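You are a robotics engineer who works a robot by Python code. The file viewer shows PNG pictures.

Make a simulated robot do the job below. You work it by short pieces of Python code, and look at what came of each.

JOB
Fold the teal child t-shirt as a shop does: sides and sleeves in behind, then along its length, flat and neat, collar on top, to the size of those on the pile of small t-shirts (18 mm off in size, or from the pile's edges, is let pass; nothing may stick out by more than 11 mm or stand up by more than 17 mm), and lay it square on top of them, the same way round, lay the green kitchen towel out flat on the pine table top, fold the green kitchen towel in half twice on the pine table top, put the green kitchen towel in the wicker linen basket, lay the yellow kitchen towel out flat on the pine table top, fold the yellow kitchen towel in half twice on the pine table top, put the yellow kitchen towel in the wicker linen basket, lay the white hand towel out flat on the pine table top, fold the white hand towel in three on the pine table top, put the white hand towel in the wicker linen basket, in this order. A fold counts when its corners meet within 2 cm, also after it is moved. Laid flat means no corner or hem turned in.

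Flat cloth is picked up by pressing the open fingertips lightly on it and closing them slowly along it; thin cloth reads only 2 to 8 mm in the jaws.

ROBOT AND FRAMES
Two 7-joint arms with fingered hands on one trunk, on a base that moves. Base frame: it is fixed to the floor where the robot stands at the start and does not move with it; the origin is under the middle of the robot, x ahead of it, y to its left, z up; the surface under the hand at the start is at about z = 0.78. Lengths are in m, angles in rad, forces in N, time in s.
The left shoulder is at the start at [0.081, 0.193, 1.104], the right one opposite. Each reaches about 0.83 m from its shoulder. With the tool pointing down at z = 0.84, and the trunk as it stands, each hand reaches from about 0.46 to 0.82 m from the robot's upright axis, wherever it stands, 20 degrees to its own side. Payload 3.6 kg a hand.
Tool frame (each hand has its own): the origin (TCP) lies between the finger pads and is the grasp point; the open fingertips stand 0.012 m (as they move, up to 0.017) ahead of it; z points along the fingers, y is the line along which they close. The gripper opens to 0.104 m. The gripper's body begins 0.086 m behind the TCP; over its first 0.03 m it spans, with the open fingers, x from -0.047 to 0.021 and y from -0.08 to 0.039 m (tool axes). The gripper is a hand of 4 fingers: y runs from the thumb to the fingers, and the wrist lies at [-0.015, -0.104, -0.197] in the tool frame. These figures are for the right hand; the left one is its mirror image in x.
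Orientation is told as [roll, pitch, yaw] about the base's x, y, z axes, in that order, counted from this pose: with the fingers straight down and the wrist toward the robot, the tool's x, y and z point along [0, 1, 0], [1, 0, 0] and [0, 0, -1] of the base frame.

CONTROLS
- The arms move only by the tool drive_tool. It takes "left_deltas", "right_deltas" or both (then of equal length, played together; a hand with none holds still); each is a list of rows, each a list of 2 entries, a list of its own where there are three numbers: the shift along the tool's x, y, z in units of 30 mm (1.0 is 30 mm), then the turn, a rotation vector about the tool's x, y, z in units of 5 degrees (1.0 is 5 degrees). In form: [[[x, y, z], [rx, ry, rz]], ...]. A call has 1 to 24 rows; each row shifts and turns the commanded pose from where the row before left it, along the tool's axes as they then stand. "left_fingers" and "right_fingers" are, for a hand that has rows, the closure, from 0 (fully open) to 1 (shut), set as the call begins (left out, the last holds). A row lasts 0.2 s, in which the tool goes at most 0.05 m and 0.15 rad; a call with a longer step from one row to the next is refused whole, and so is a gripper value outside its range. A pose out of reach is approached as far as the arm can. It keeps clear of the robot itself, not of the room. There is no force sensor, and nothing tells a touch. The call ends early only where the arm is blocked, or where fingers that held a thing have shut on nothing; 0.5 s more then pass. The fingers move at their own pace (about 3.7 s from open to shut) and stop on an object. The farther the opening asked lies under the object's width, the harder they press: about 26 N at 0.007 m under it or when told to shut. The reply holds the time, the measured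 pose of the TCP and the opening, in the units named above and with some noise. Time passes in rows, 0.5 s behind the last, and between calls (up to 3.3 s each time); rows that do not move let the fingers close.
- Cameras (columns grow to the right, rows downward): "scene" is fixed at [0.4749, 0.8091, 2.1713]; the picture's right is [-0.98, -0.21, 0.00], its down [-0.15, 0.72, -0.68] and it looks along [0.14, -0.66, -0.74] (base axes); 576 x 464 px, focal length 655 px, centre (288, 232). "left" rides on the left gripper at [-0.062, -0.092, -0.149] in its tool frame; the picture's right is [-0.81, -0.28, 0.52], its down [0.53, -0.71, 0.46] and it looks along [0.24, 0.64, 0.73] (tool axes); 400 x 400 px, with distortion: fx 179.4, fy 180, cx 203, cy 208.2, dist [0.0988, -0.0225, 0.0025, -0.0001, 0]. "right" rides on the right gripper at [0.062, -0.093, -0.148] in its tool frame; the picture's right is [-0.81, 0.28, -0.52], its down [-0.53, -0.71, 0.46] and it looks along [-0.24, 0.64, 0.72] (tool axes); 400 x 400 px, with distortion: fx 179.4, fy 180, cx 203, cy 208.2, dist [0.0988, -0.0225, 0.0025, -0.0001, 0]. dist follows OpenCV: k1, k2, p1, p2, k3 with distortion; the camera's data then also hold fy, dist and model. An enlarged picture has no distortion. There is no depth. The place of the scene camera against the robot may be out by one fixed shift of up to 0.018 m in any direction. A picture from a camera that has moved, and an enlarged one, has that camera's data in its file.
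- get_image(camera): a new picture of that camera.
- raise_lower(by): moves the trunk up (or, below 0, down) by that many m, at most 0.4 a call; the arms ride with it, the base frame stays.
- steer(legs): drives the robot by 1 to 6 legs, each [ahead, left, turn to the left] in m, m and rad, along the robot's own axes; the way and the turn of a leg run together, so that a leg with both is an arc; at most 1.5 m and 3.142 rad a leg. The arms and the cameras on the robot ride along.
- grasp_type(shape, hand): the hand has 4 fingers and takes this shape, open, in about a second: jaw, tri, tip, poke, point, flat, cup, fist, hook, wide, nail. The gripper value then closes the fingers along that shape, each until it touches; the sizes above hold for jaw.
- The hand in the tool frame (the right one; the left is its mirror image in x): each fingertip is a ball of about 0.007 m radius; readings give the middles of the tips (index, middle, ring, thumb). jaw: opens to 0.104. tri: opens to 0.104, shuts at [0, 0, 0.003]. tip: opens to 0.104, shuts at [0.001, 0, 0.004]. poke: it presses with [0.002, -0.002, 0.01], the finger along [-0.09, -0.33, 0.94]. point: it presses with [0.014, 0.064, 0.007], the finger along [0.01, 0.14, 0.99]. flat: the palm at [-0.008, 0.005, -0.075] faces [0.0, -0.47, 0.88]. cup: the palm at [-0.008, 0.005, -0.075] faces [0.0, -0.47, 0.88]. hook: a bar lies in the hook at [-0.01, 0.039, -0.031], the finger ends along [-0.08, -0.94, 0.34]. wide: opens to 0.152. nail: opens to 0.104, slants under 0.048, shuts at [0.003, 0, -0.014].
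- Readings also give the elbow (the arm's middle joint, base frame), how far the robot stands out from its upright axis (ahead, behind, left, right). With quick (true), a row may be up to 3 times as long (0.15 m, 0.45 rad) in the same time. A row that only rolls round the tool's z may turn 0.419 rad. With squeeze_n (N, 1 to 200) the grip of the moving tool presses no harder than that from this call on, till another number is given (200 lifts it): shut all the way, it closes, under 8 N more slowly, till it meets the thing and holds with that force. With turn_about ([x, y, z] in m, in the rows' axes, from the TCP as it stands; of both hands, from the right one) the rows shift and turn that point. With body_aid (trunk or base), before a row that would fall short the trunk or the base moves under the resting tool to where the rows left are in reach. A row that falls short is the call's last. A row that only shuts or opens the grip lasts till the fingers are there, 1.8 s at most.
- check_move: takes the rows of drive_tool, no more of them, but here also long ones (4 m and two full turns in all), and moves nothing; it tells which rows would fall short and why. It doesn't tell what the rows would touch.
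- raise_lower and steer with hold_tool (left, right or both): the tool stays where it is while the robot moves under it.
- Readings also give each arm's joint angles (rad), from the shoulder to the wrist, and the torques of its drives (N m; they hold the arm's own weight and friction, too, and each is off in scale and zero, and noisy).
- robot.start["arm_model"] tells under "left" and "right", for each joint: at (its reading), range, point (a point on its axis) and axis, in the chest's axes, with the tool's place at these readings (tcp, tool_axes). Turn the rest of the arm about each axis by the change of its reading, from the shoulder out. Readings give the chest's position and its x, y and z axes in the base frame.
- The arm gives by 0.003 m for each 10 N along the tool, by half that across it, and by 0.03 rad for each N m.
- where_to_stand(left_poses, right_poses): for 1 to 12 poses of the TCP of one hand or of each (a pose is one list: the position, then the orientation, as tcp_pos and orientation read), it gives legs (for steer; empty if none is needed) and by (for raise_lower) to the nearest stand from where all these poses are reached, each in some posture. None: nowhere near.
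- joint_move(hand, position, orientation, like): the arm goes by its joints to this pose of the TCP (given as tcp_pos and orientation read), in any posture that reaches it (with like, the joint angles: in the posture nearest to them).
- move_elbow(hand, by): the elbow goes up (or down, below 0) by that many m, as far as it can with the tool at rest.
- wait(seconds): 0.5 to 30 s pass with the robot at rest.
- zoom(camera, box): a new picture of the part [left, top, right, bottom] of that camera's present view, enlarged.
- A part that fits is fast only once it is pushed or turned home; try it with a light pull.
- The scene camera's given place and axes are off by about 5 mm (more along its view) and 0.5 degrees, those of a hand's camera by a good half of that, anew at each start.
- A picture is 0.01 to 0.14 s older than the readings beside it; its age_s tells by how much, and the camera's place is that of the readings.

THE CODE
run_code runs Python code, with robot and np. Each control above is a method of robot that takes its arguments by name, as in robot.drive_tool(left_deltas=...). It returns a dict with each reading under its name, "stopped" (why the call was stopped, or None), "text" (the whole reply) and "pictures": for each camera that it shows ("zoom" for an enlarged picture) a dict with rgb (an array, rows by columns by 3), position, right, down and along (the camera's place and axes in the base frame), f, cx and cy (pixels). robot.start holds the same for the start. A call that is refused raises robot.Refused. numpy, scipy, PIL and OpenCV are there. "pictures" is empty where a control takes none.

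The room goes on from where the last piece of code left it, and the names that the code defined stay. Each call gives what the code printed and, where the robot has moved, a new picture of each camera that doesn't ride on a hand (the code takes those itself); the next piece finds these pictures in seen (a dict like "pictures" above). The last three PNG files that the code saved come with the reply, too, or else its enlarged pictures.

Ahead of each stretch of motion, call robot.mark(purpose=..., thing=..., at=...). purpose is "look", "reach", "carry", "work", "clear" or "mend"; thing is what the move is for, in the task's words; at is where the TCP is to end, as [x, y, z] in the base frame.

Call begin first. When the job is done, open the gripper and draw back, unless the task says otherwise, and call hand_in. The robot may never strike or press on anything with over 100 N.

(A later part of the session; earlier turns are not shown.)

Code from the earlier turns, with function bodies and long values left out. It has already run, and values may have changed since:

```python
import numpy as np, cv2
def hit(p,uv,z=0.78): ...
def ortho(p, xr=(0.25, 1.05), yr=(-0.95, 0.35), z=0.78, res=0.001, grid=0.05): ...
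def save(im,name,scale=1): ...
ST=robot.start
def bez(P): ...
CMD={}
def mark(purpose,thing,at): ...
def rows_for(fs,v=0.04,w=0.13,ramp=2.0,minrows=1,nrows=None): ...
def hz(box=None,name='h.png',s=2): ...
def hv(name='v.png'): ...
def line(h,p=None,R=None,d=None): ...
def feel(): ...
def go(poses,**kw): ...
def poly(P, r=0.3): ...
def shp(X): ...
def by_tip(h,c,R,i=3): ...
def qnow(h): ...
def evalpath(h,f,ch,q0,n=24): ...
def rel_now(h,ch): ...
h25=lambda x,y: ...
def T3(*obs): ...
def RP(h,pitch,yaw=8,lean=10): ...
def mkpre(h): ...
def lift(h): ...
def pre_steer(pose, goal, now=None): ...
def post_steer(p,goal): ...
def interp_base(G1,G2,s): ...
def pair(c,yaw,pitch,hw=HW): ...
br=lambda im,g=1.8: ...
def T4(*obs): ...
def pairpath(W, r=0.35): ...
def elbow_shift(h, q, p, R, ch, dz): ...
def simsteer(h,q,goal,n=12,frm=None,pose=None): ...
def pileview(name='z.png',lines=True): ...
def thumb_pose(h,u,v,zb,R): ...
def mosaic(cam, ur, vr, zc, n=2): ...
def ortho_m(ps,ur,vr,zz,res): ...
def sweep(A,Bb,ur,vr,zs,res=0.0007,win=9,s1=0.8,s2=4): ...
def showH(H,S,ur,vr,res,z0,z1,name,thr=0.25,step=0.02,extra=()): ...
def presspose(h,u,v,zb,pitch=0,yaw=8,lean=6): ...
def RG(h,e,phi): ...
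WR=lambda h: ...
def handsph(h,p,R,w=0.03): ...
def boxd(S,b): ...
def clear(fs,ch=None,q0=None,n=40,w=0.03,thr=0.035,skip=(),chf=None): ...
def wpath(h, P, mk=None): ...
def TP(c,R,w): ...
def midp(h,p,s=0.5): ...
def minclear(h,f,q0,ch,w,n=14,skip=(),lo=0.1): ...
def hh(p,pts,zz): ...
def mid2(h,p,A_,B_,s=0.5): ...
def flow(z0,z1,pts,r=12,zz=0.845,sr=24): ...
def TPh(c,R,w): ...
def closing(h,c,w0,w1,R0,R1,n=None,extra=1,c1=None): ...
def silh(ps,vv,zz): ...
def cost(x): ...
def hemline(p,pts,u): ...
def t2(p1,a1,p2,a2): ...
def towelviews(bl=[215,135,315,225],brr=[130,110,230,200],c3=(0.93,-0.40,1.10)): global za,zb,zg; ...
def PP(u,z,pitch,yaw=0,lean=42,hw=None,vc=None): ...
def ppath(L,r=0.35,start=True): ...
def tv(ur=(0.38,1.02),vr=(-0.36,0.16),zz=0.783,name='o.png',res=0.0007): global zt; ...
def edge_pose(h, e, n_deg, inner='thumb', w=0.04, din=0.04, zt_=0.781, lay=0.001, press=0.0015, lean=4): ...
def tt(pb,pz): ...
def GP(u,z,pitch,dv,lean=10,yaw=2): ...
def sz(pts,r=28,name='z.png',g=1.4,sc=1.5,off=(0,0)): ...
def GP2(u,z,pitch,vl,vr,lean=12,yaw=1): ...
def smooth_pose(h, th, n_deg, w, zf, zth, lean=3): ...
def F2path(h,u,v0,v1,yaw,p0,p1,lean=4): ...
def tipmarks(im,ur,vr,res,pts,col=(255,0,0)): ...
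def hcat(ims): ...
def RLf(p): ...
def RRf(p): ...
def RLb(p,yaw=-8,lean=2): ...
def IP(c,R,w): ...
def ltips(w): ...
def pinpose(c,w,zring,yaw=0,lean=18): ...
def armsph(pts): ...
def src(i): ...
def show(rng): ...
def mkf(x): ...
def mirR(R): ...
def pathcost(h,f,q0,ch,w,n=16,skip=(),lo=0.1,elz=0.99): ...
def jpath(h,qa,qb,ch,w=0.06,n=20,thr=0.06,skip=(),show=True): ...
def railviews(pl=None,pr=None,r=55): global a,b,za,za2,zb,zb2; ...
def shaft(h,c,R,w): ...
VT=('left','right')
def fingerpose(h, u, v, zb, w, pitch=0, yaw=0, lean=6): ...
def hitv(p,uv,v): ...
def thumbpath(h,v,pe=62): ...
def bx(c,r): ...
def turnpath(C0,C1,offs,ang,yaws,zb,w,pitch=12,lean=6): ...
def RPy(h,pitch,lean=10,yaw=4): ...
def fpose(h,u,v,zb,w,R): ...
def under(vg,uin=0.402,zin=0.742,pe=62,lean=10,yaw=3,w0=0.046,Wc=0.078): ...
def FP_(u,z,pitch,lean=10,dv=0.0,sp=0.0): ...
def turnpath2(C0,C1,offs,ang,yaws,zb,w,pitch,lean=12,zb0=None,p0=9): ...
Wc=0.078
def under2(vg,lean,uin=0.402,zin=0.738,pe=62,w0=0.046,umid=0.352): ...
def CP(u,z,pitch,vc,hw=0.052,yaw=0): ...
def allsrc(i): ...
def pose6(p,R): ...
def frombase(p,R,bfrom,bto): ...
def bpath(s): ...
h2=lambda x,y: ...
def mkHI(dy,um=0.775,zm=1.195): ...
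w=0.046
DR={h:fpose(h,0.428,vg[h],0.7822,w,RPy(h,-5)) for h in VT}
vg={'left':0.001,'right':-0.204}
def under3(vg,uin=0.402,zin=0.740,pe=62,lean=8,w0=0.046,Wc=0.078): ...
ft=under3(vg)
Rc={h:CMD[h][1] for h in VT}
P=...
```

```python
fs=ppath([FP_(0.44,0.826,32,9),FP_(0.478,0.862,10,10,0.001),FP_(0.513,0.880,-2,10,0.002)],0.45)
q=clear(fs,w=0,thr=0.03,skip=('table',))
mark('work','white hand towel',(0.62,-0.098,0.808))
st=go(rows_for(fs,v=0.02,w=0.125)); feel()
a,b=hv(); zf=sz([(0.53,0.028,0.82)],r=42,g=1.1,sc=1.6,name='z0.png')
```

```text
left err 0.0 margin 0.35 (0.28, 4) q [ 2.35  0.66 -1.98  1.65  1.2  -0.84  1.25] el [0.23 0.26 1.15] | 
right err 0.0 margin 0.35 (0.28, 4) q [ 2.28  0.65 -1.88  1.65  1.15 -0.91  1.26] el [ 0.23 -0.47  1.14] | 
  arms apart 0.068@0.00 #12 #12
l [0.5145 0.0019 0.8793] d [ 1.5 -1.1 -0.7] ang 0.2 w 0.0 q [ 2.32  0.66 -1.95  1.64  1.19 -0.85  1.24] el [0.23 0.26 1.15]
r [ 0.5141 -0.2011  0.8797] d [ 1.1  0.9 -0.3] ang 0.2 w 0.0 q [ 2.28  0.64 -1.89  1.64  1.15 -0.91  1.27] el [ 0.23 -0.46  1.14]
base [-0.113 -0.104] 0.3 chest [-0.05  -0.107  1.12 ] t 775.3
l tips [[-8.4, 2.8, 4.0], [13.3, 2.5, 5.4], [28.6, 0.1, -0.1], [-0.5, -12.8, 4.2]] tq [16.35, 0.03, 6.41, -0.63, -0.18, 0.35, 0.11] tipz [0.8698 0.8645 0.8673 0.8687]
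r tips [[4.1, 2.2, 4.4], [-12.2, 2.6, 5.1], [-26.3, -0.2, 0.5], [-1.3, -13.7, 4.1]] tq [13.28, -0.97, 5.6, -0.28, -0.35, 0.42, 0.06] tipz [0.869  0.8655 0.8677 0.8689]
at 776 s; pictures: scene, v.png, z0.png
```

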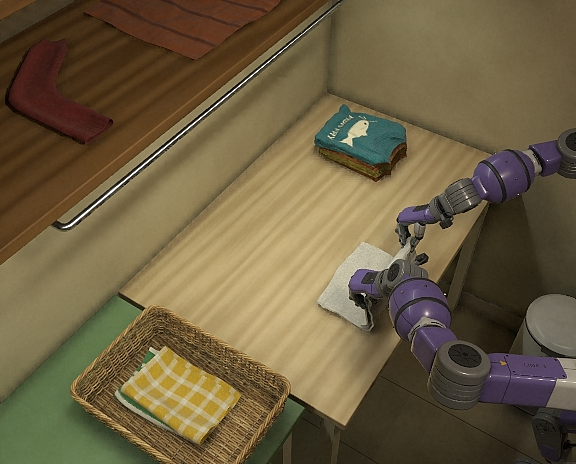

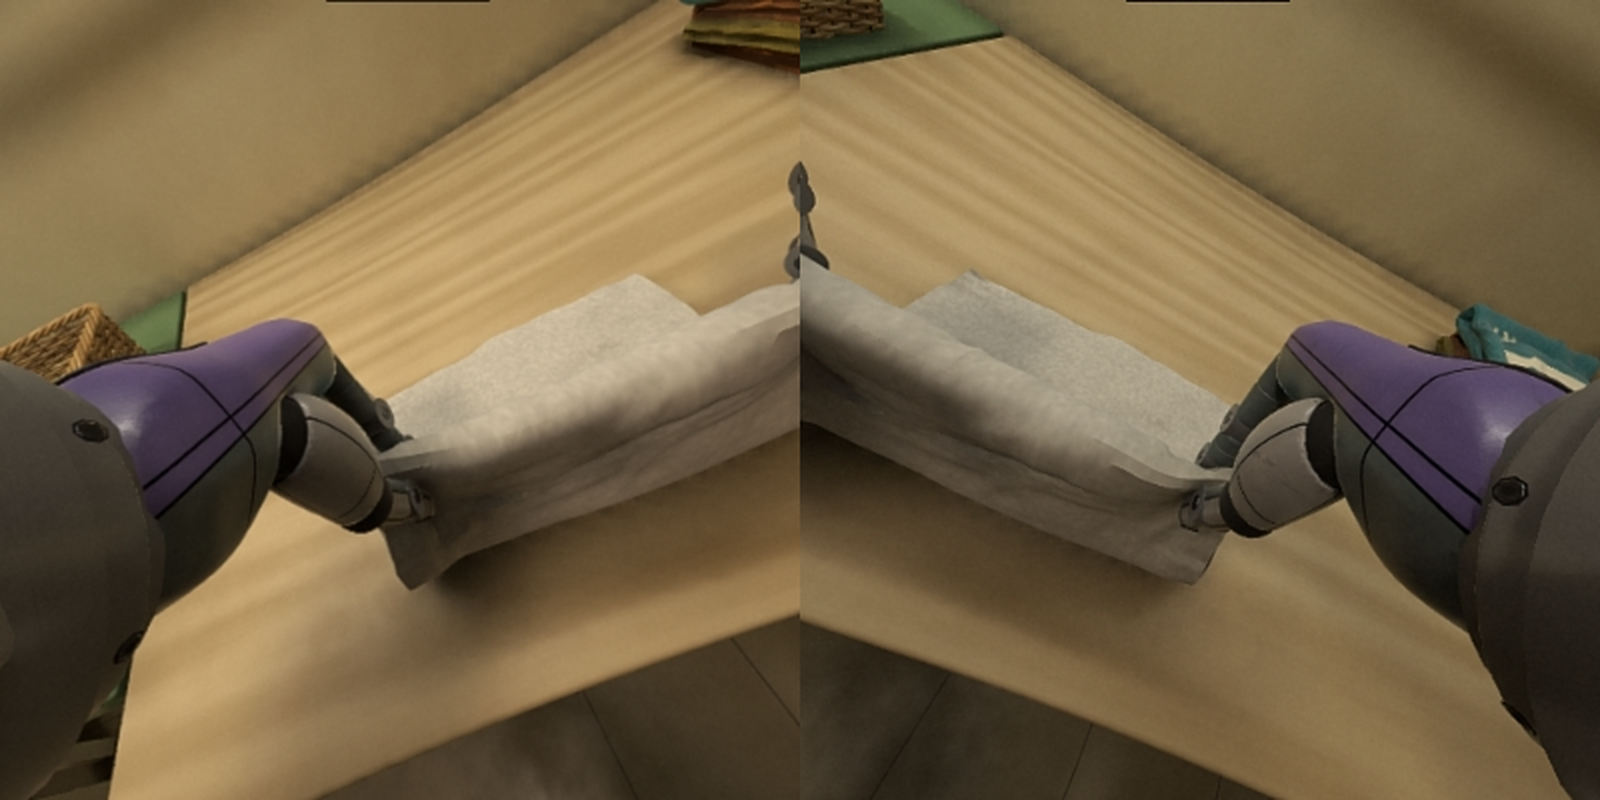

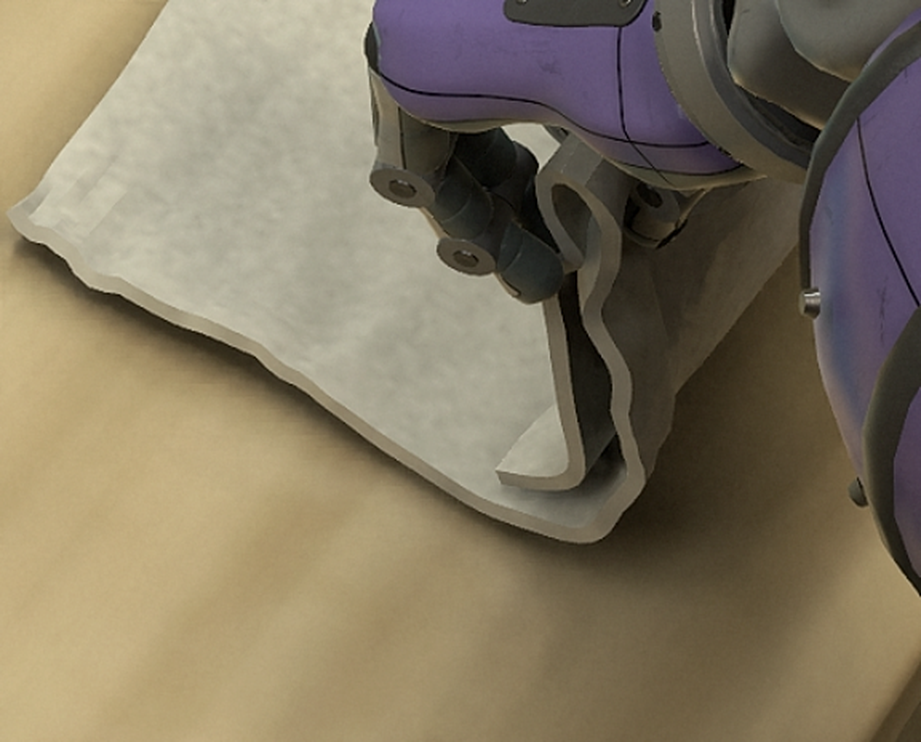

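```python
print(hitv(zf[0],np.array([[500,478],[572,482],[565,400],[590,535],[630,490],[15,215]])/1.6,0.028).round(4))
print(hitv(zf[0],np.array([[500,478],[590,535]])/1.6,0.024).round(4))
```

```text
[[0.519  0.028  0.7897]
 [0.5015 0.028  0.802 ]
 [0.5062 0.028  0.8305]
 [0.4951 0.028  0.7859]
 [0.4874 0.028  0.81  ]
 [0.6502 0.028  0.7943]]
[[0.5207 0.024  0.7836]
 [0.4967 0.024  0.7797]]
at 776 s; pictures: none, as the robot has not moved
```

```python
fs=ppath([FP_(0.533,0.893,-4,10,0.003),FP_(0.568,0.877,-6,10,0.003),FP_(0.603,0.835,-7,10,0.004,0.0005),FP_(0.614,0.811,-7,10,0.004,0.0005)],0.45)
q=clear(fs,w=0,thr=0.03,skip=('table',))
st=go(rows_for(fs,v=0.016,w=0.125)); feel()
a,b=hv(); zf=sz([(0.58,0.028,0.80)],r=42,g=1.1,sc=1.6,name='z0.png')
oa=ortho(a,(0.48,0.72),(-0.28,0.08),0.788,0.0005,0.02); ob=ortho(b,(0.48,0.72),(-0.28,0.08),0.788,0.0005,0.02); save(br(np.vstack([oa,ob]),1.1),'h2.png',1.3)
```

```text
left err 0.0 margin 0.5 (1.0, 4) q [ 2.06  0.31 -1.84  0.8   1.58 -0.79  0.61] el [0.27 0.16 1.08] | 
right err 0.0 margin 0.49 (1.0, 4) q [ 2.05  0.29 -1.8   0.79  1.52 -0.81  0.66] el [ 0.27 -0.36  1.08] | 
  arms apart 0.078@0.28 #12 #12
l [0.6157 0.0046 0.8095] d [ 1.7 -0.9 -1.5] ang 0.4 w 0.0 q [ 2.06  0.3  -1.82  0.78  1.58 -0.8   0.59] el [0.27 0.15 1.08]
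r [ 0.6148 -0.1999  0.81  ] d [ 0.8  0.6 -1. ] ang 0.2 w 0.0 q [ 2.05  0.29 -1.78  0.8   1.5  -0.82  0.66] el [ 0.27 -0.36  1.07]
base [-0.113 -0.104] 0.3 chest [-0.049 -0.107  1.118] t 778.1
l tips [[-8.4, 2.8, 4.0], [13.3, 2.5, 5.4], [28.6, 0.1, -0.1], [-1.0, -12.4, 4.1]] tq [20.45, 0.33, 4.18, -0.52, 0.07, 0.66, 0.11] tipz [0.7997 0.7946 0.7976 0.8002]
r tips [[4.1, 2.2, 4.4], [-12.2, 2.6, 5.1], [-26.3, -0.2, 0.5], [-1.3, -13.7, 4.1]] tq [16.13, 0.5, 3.98, -0.27, -0.12, 0.66, 0.07] tipz [0.7991 0.7956 0.798  0.8004]
at 778 s; pictures: scene, v.png, z0.png, h2.png
```

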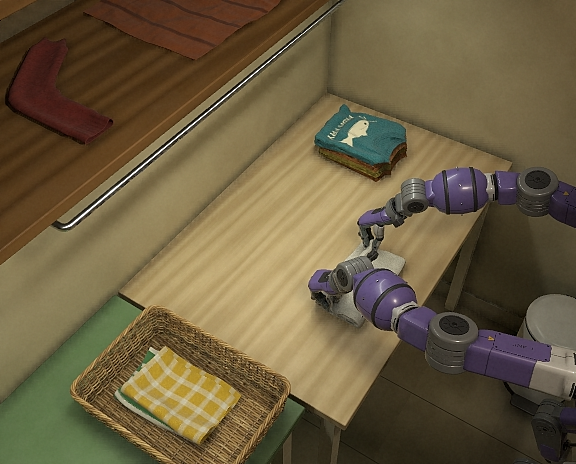

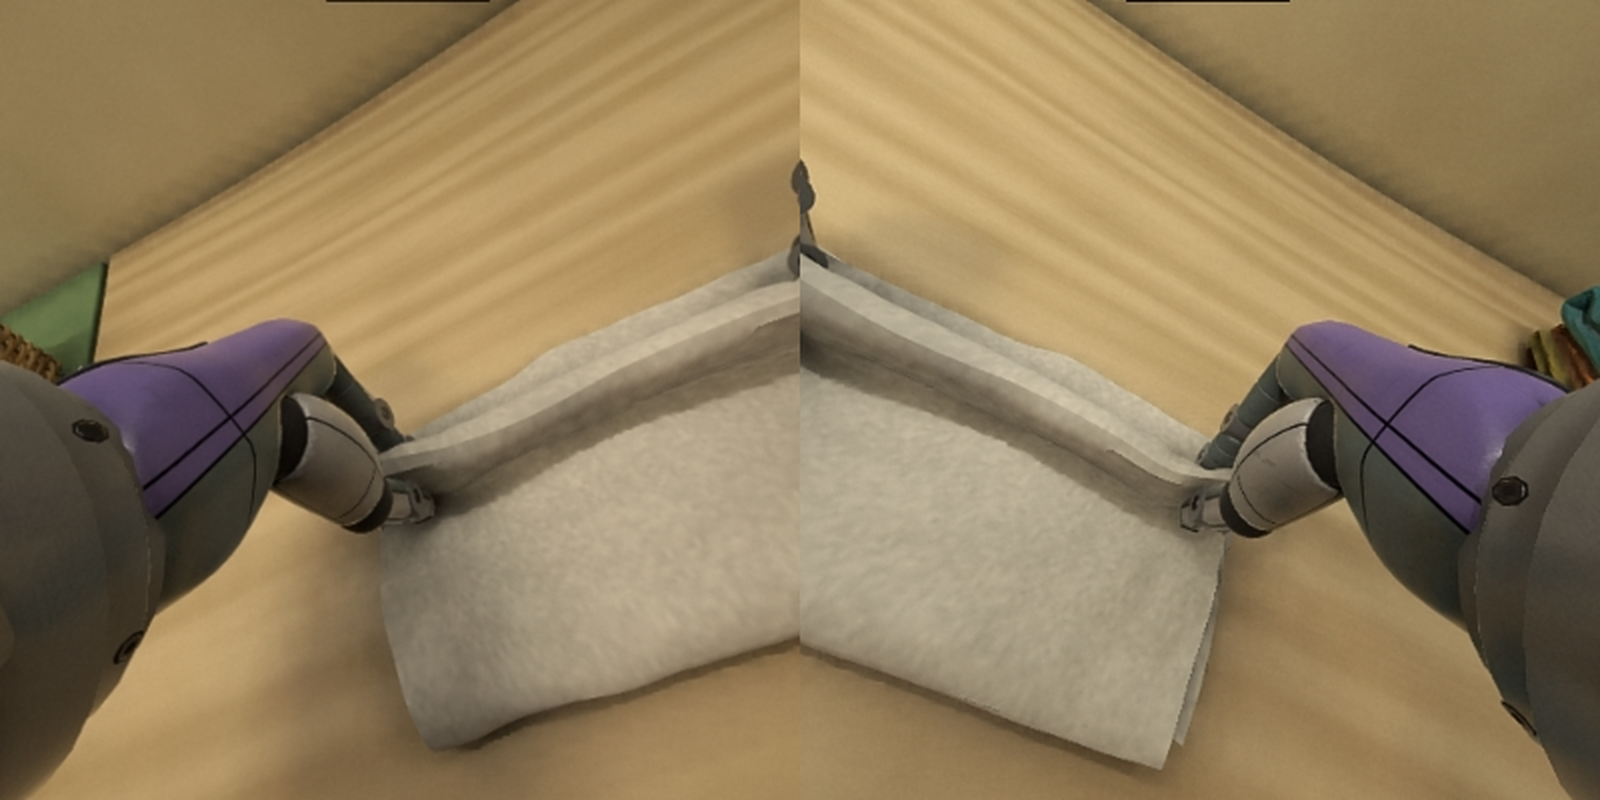

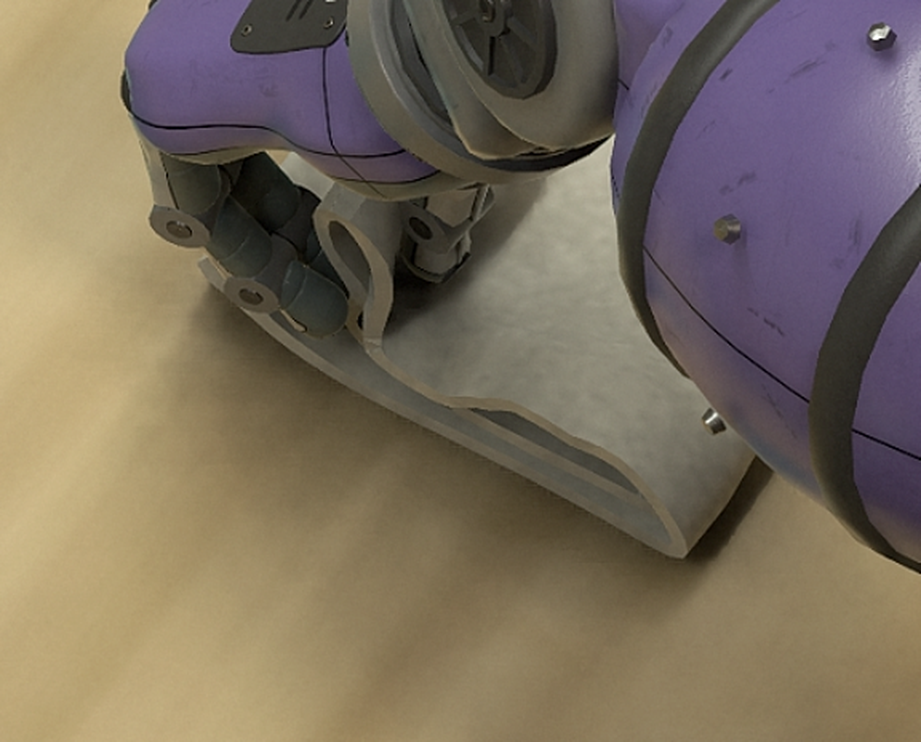

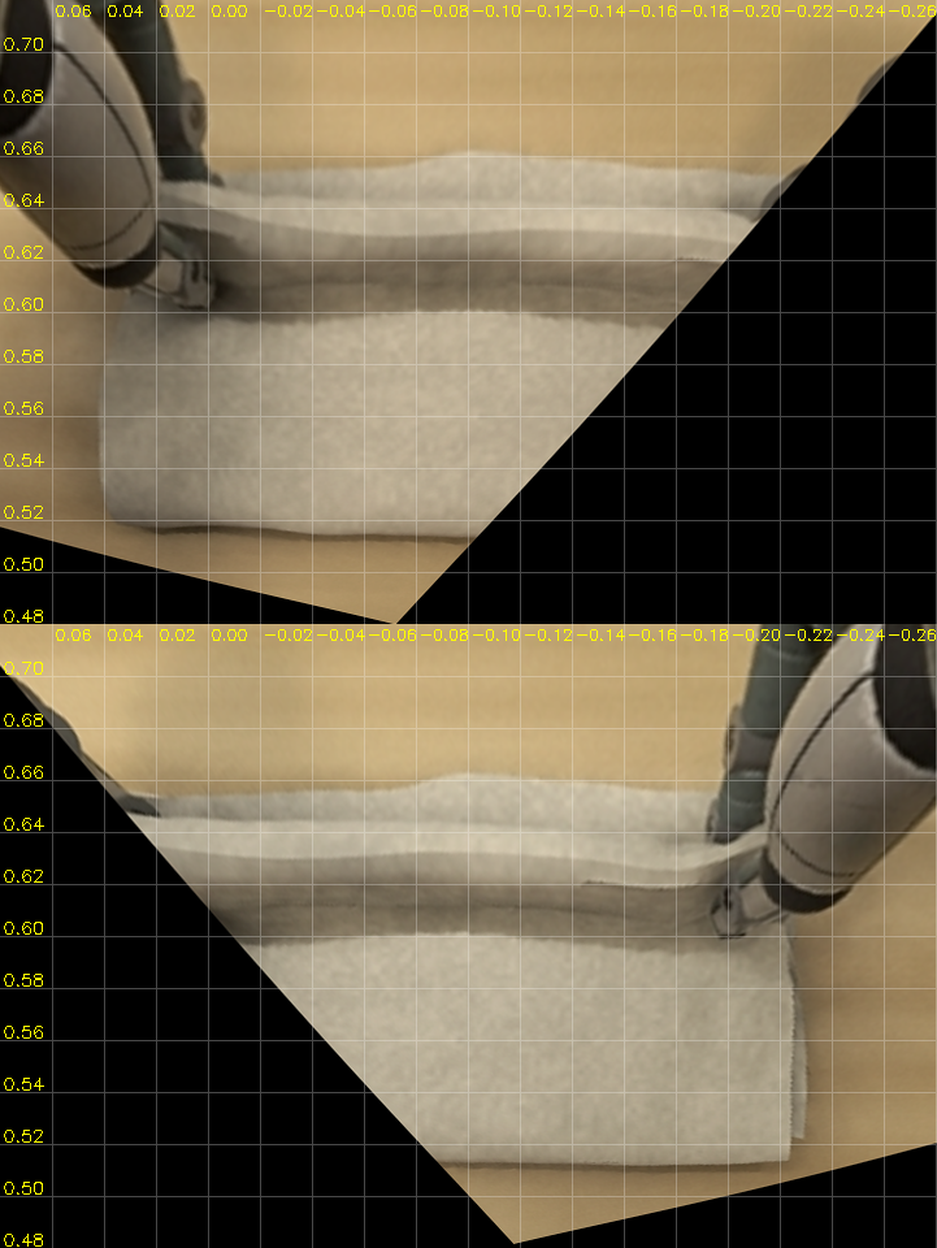

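```python
st=go(rows_for({h:line(h,d=[0.003,0,-0.001]) for h in VT},v=0.008),quiet=True)
th={h:CMD[h][0]+CMD[h][1]@np.array([0,-0.0078,0.003]) for h in VT}; print(th)
mark('clear','white hand towel',(0.643,-0.098,0.823))
dd={'left':[0.004,0,0.005],'right':[0.004,0,0.005]}
P={h:closing(h,th[h],0.0,0.046,CMD[h][1],RP(h,16,0,10),n=8,extra=1,c1=th[h]+dd[h]) for h in VT}
st=go(P,lw=0.046,rw=0.046); feel()
a,b=hv(); zf=sz([(0.58,0.028,0.80),(0.60,-0.225,0.80)],r=40,g=1.1,sc=1.4,name='z0.png')
oa=ortho(a,(0.48,0.72),(-0.28,0.08),0.795,0.0005,0.02); ob=ortho(b,(0.48,0.72),(-0.28,0.08),0.795,0.0005,0.02); save(br(np.vstack([oa,ob]),1.1),'h2.png',1.3)
```

```text
{'left': array([0.60889809, 0.00497906, 0.80801818]), 'right': array([ 0.60889809, -0.19997906,  0.80801818])}
l [0.6431 0.0043 0.823 ] d [ 1.4 -1.2 -1.3] ang 0.2 w 0.0456 q [ 2.1   0.44 -1.98  1.12  0.78 -0.48  1.41] el [0.26 0.19 1.08]
r [ 0.6424 -0.2     0.8229] d [ 0.7  0.5 -1.4] ang 0.3 w 0.0452 q [ 2.06  0.42 -1.9   1.12  0.77 -0.53  1.37] el [ 0.26 -0.4   1.08]
base [-0.113 -0.104] 0.3 chest [-0.049 -0.107  1.118] t 780.8
l tips [[-5.2, 30.2, 4.2], [10.1, 30.1, 4.0], [28.2, 31.1, -0.3], [0.4, -31.8, 3.2]] tq [19.4, 0.67, 5.62, -0.71, -0.17, 0.26, 0.11] tipz [0.8213 0.8189 0.8202 0.8041]
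r tips [[5.7, 30.2, 4.2], [-11.3, 30.3, 4.0], [-27.0, 30.3, -0.1], [0.1, -31.8, 3.7]] tq [16.02, -0.45, 4.68, -0.46, -0.25, 0.43, 0.08] tipz [0.8211 0.8184 0.8196 0.8038]
at 781 s; pictures: scene, v.png, z0.png, h2.png
```

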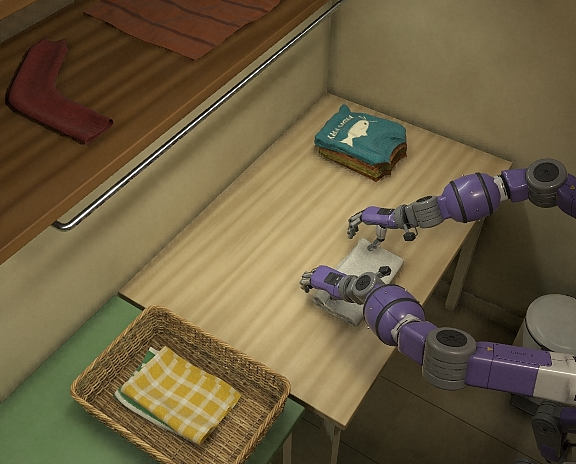

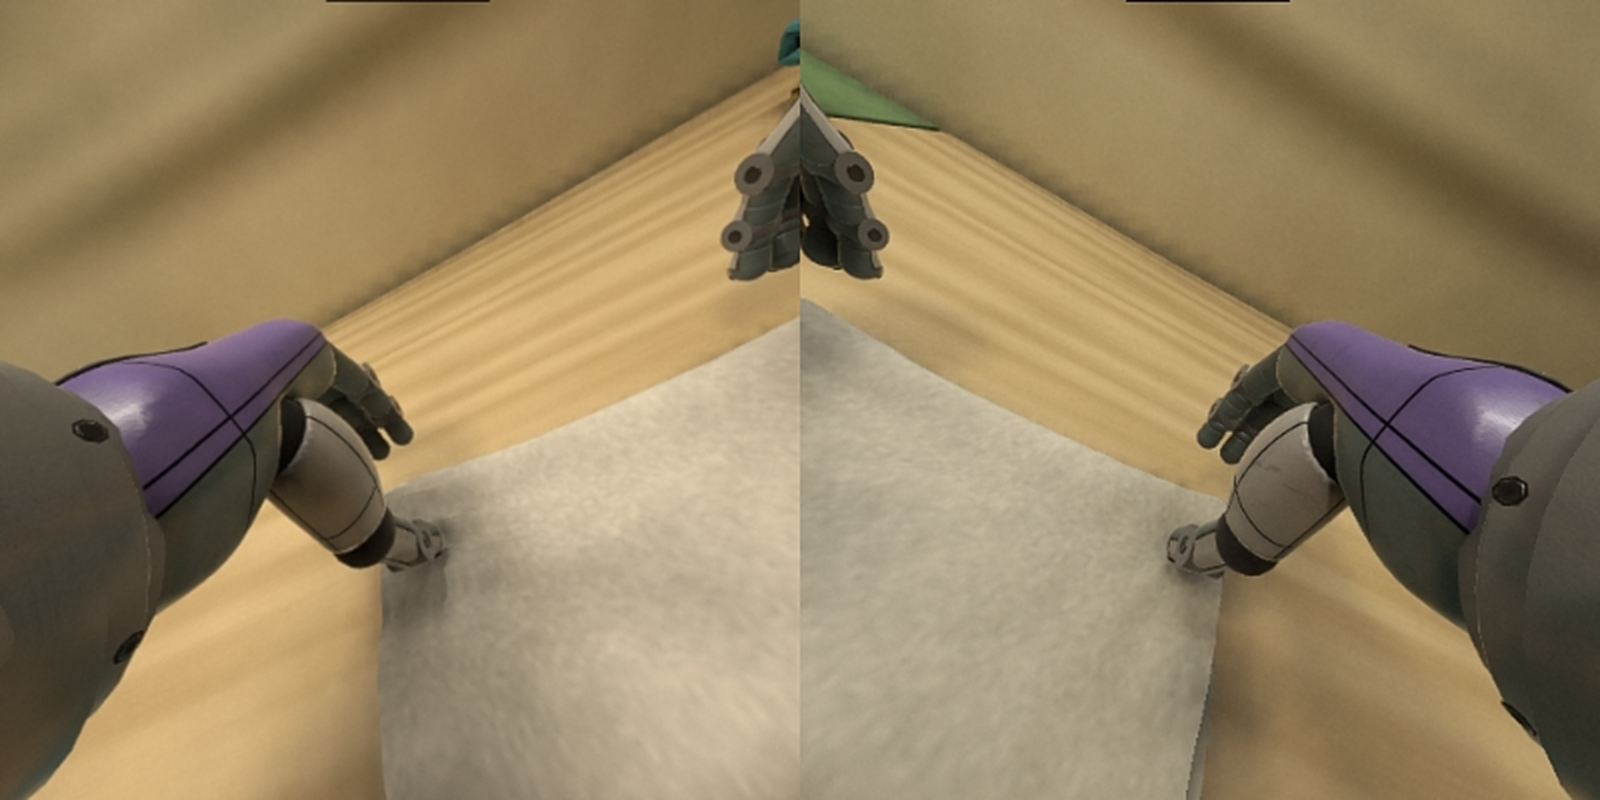

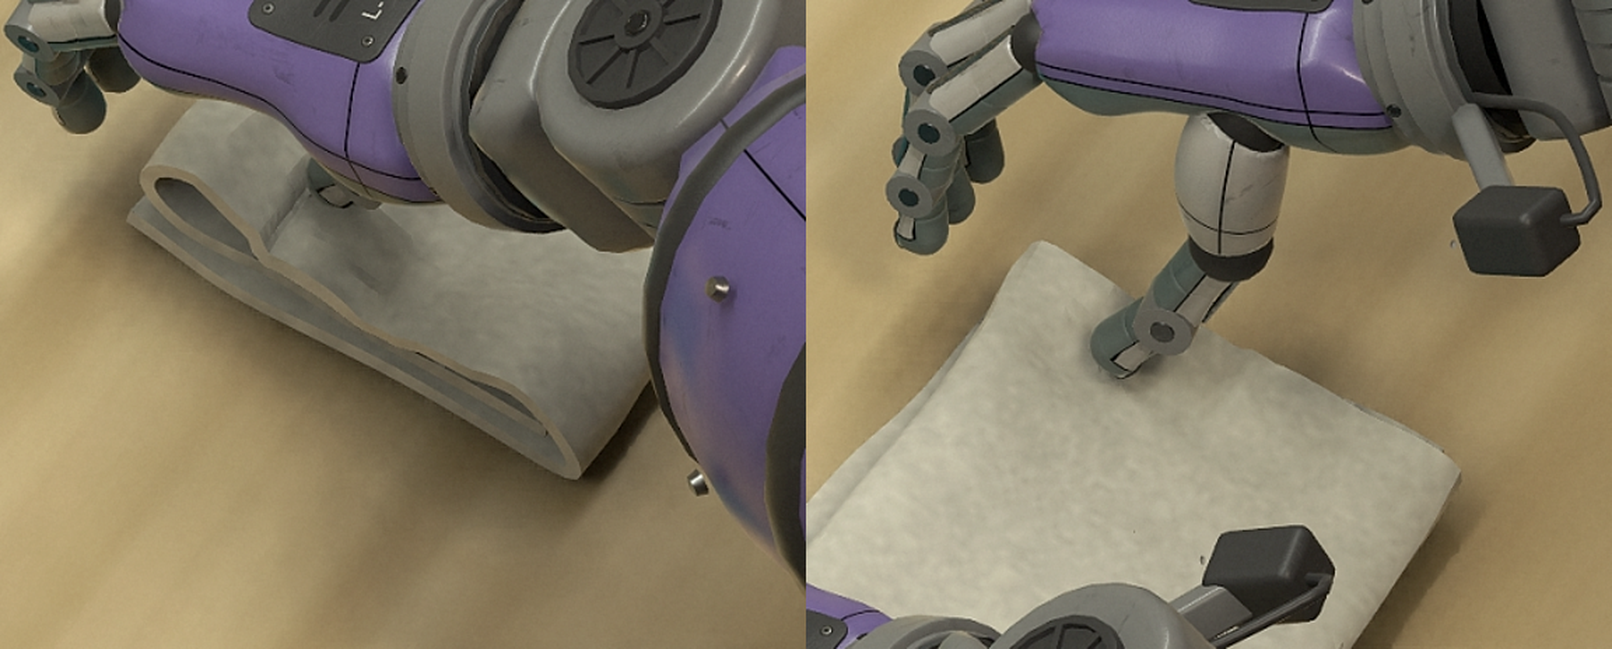

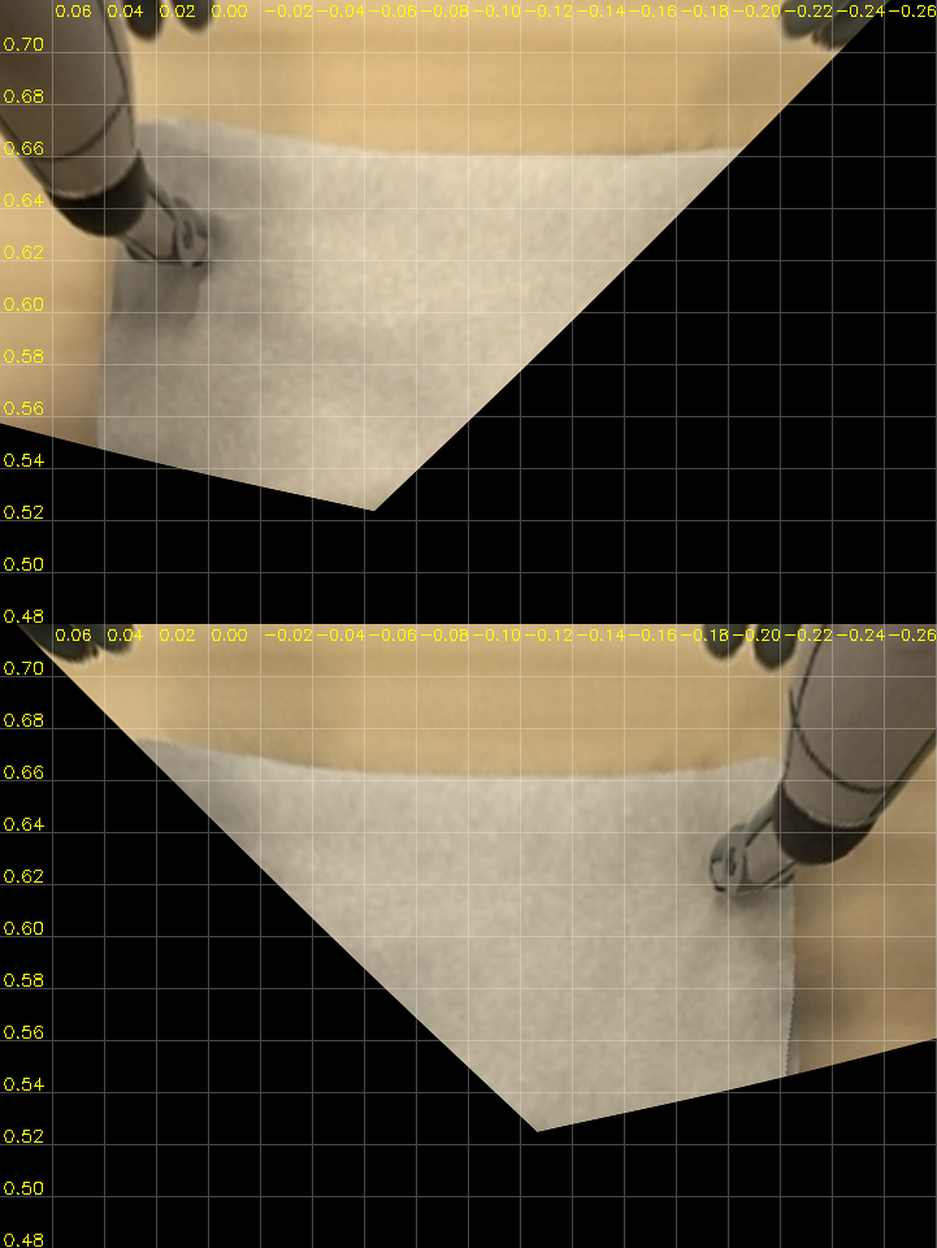

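```python
pts=np.array([[131,219],[146,182],[165,172],[262,250],[547,432],[577,472],[560,440]])/1.4
for v in (0.028,0.032): print(v,hitv(zf[0],pts,v).round(4)[:,[0,2]].tolist())
print(hit(zf[1],np.array([[1040-806,242]])/1.4,0.808).round(4))
z2=sz([(0.65,0.03,0.80),(0.525,0.03,0.80)],r=16,g=1.1,sc=1.4,name='z1.png')
```

```text
0.028 [[0.6631, 0.7837], [0.6592, 0.8024], [0.6538, 0.8106], [0.6243, 0.7991], [0.5397, 0.7849], [0.5302, 0.7748], [0.5359, 0.7844]]
0.032 [[0.6609, 0.7899], [0.657, 0.8085], [0.6516, 0.8166], [0.6222, 0.8052], [0.538, 0.791], [0.5285, 0.781], [0.5342, 0.7905]]
[[ 0.6529 -0.2216  0.808 ]]
at 781 s; pictures: z1.png
```

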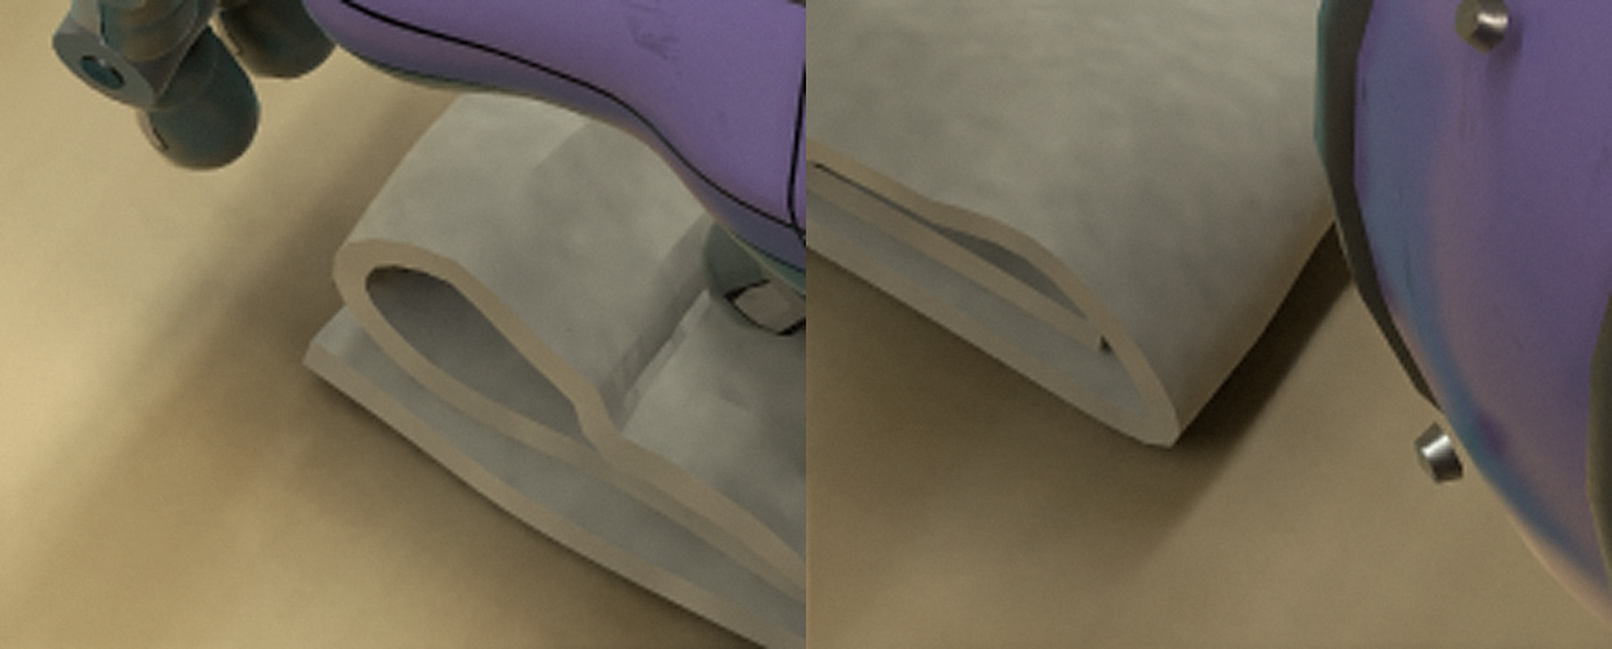

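```python
PT={'left':fpose('left',0.645,0.003,0.7865,w,RPy('left',2,lean=8,yaw=0)),'right':fpose('right',0.641,-0.196,0.7865,w,RPy('right',2,lean=8,yaw=0))}
for h in VT:
    p,R=PT[h]; print((np.array(ST[h+'_fingertips'])@R.T+p).round(4))
fs={h:bez([CMD[h],(CMD[h][0]+[0,0,0.022],CMD[h][1]),(PT[h][0]+[0,0,0.04],PT[h][1])]) for h in VT}
q=clear(fs,w=w,skip=('table',))
mark('reach','white hand towel',(0.615,-0.097,0.80))
st=go(rows_for(fs,v=0.016),quiet=True)
zf=sz([(0.62,0.028,0.80),(0.62,-0.225,0.80)],r=30,g=1.1,sc=1.4,name='z0.png'); a,b=hv()
```

```text
[[ 0.645  -0.0022  0.7959]
 [ 0.6449  0.013   0.7939]
 [ 0.6459  0.0315  0.7957]
 [ 0.583   0.0035  0.7939]]
[[ 0.641  -0.1903  0.7959]
 [ 0.6412 -0.2072  0.7938]
 [ 0.6411 -0.2233  0.7957]
 [ 0.579  -0.1959  0.7935]]
left err 0.0 margin 0.53 (0.73, 3) q [ 2.2   0.4  -2.01  1.09  1.35 -0.65  0.97] el [0.26 0.18 1.12] | 
right err 0.0 margin 0.64 (0.75, 3) q [ 2.16  0.39 -1.92  1.11  1.25 -0.72  1.02] el [ 0.27 -0.39  1.11] | 
  arms apart 0.063@1.00 #12 #12
at 782 s; pictures: scene, z0.png, v.png
```

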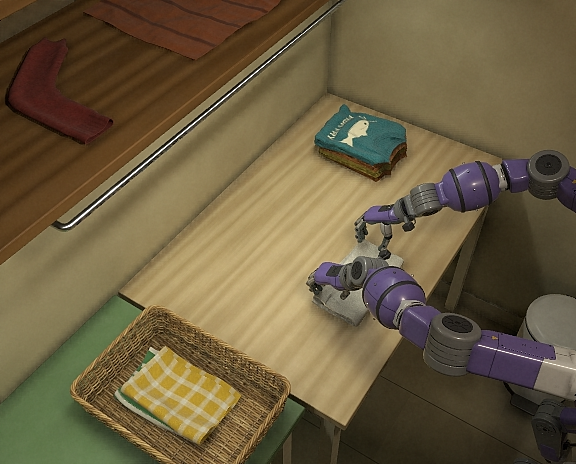

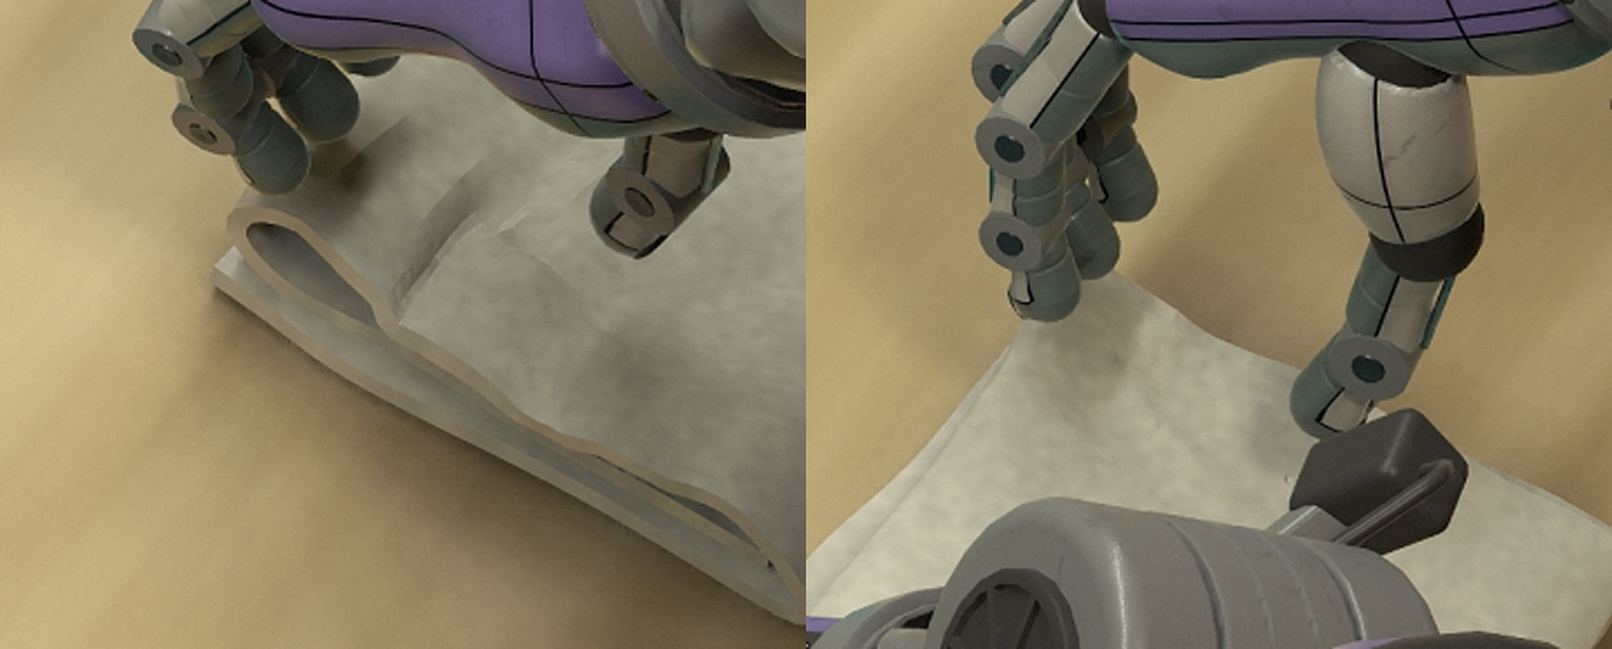

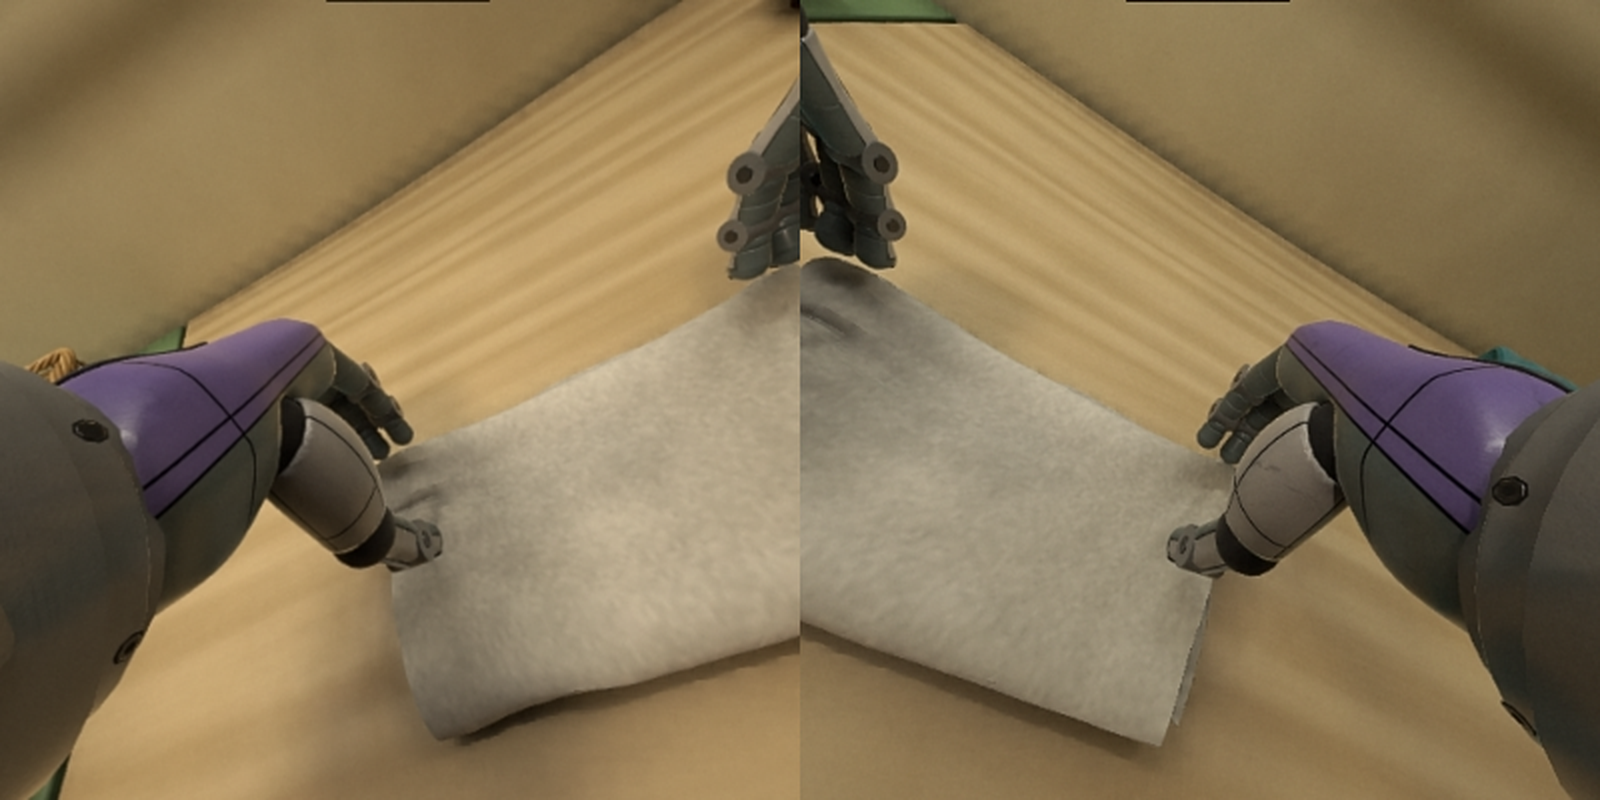

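```python
mark('work','white hand towel',(0.615,-0.097,0.80))
PT={'left':fpose('left',0.646,0.003,0.7875,w,RPy('left',1,lean=8,yaw=0)),'right':fpose('right',0.642,-0.196,0.7875,w,RPy('right',1,lean=8,yaw=0))}
st=go(rows_for({h:line(h,*PT[h]) for h in VT},v=0.012)); feel()
zf=sz([(0.62,0.028,0.80),(0.62,-0.225,0.80)],r=30,g=1.1,sc=1.4,name='z0.png')
```

```text
l [0.6177 0.0025 0.8018] d [ 2.  -1.1  2. ] ang 0.5 w 0.0464 q [ 2.13  0.35 -2.04  0.99  1.38 -0.59  0.94] el [0.27 0.17 1.09]
r [ 0.6134 -0.1967  0.8035] d [ 1.6 -0.1  3.7] ang 0.7 w 0.046 q [ 2.1   0.35 -1.94  1.02  1.25 -0.66  1.  ] el [ 0.27 -0.38  1.09]
base [-0.113 -0.104] 0.3 chest [-0.05  -0.108  1.118] t 783.7
l tips [[-6.5, 30.6, 4.0], [10.1, 30.1, 4.0], [28.2, 31.1, -0.3], [0.0, -32.1, 3.6]] tq [15.99, 0.18, 3.49, -1.48, 0.15, -0.03, -0.03] tipz [0.7925 0.7902 0.792  0.7904]
r tips [[5.7, 30.2, 4.2], [-11.2, 30.4, 3.4], [-27.0, 30.3, -0.1], [0.1, -31.8, 3.7]] tq [11.73, -0.48, 2.64, 0.78, 0.1, -0.14, 0.08] tipz [0.794  0.7925 0.7938 0.792 ]
at 784 s; pictures: scene, z0.png
```

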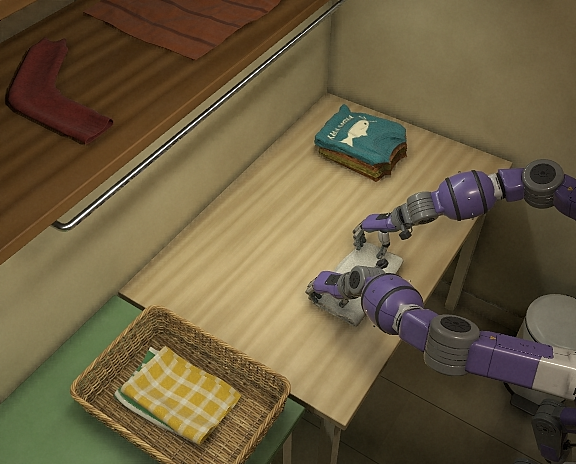

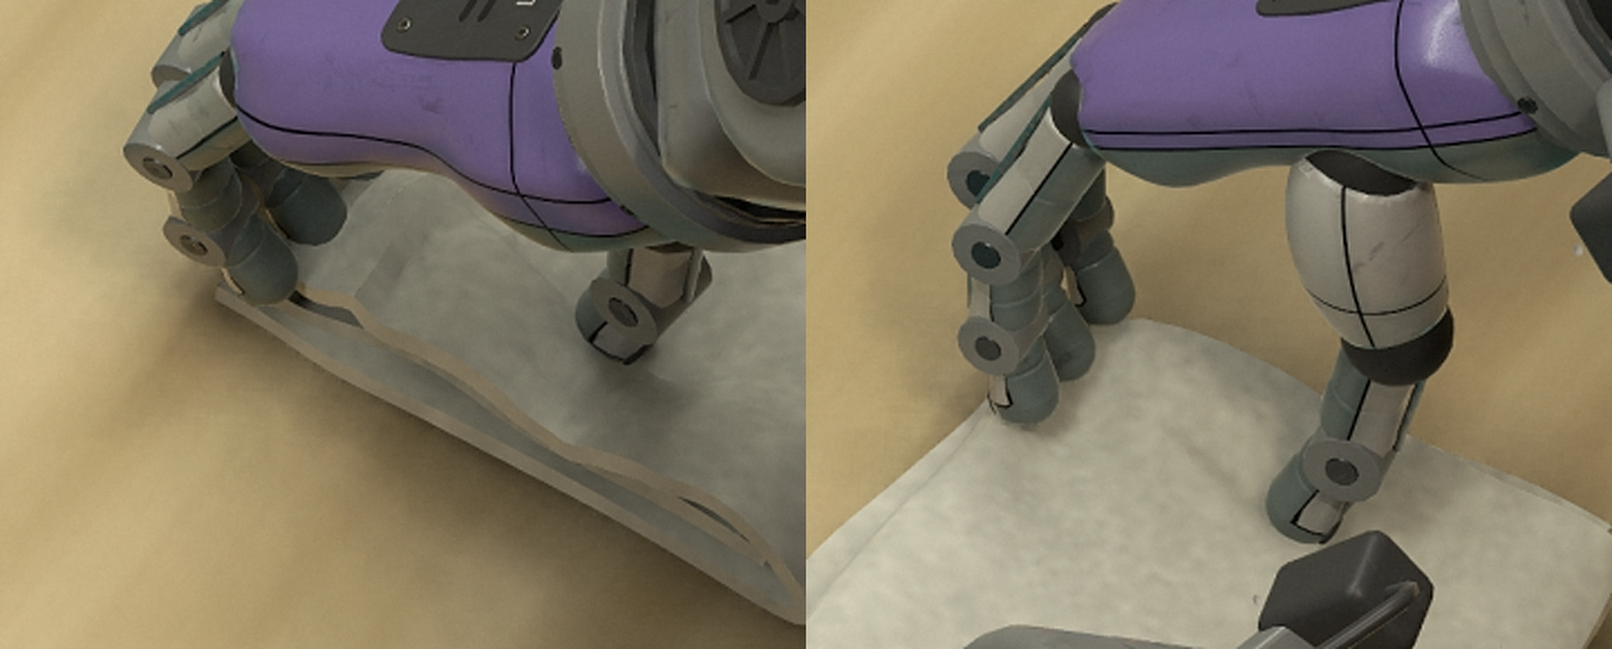

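```python
C0=np.array([0.590,-0.096]); C1=np.array([0.504,-0.102])
offs={'left':(0.040,0.078),'right':(-0.035,-0.085)}
ftn=turnpath2(C0,C1,offs,90,{'left':(-22,4),'right':(-16,14)},{'left':0.7882,'right':0.7885},0.046,{'left':22,'right':22},lean=13,p0=22)
S={h:ftn[h](0) for h in VT}
for h in VT: print(h,S[h][0].round(3),ftn[h](1)[0].round(3))
HOV={h:(S[h][0]+[0,0,0.036],S[h][1]) for h in VT}
fa={h:bez([CMD[h],(CMD[h][0]+[0,0,0.05],CMD[h][1]),HOV[h]]) for h in VT}
q=clear(fa,w=0.046,skip=('table',)); q=clear(ftn,q0=q,w=0.046,skip=('table',))
mark('reach','white hand towel',(0.62,-0.10,0.81))
st=go(rows_for(fa,v=0.022),quiet=True)
zf=sz([(0.61,0.028,0.80),(0.61,-0.225,0.80)],r=34,g=1.1,sc=1.4,name='z0.png'); a,b=hv()
```

```text
left [ 0.656 -0.028  0.809] [ 0.453 -0.059  0.809]
right [ 0.581 -0.189  0.81 ] [ 0.616 -0.131  0.81 ]
left err 0.0 margin 0.53 (0.0, 3) q [ 1.91  0.42 -1.57  0.85  1.86 -0.35 -0.19] el [0.26 0.19 1.04] | 
right err 0.0 margin 0.6 (0.52, 3) q [ 2.1   0.5  -1.93  1.57  0.37 -1.04  1.97] el [ 0.25 -0.42  1.09] | 
  arms apart 0.063@0.00 #12 #12
left err 0.0 margin 0.46 (0.0, 4) q [ 1.42  0.66 -1.29  2.02  0.02 -1.22  1.52] el [0.17 0.26 0.94] | 
right err 0.0 margin 0.52 (1.0, 3) q [ 2.07  0.38 -2.05  1.18  0.35 -0.29  1.77] el [ 0.27 -0.39  1.08] | 
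  arms apart 0.055@1.00 #6 #12
at 786 s; pictures: scene, z0.png, v.png
```

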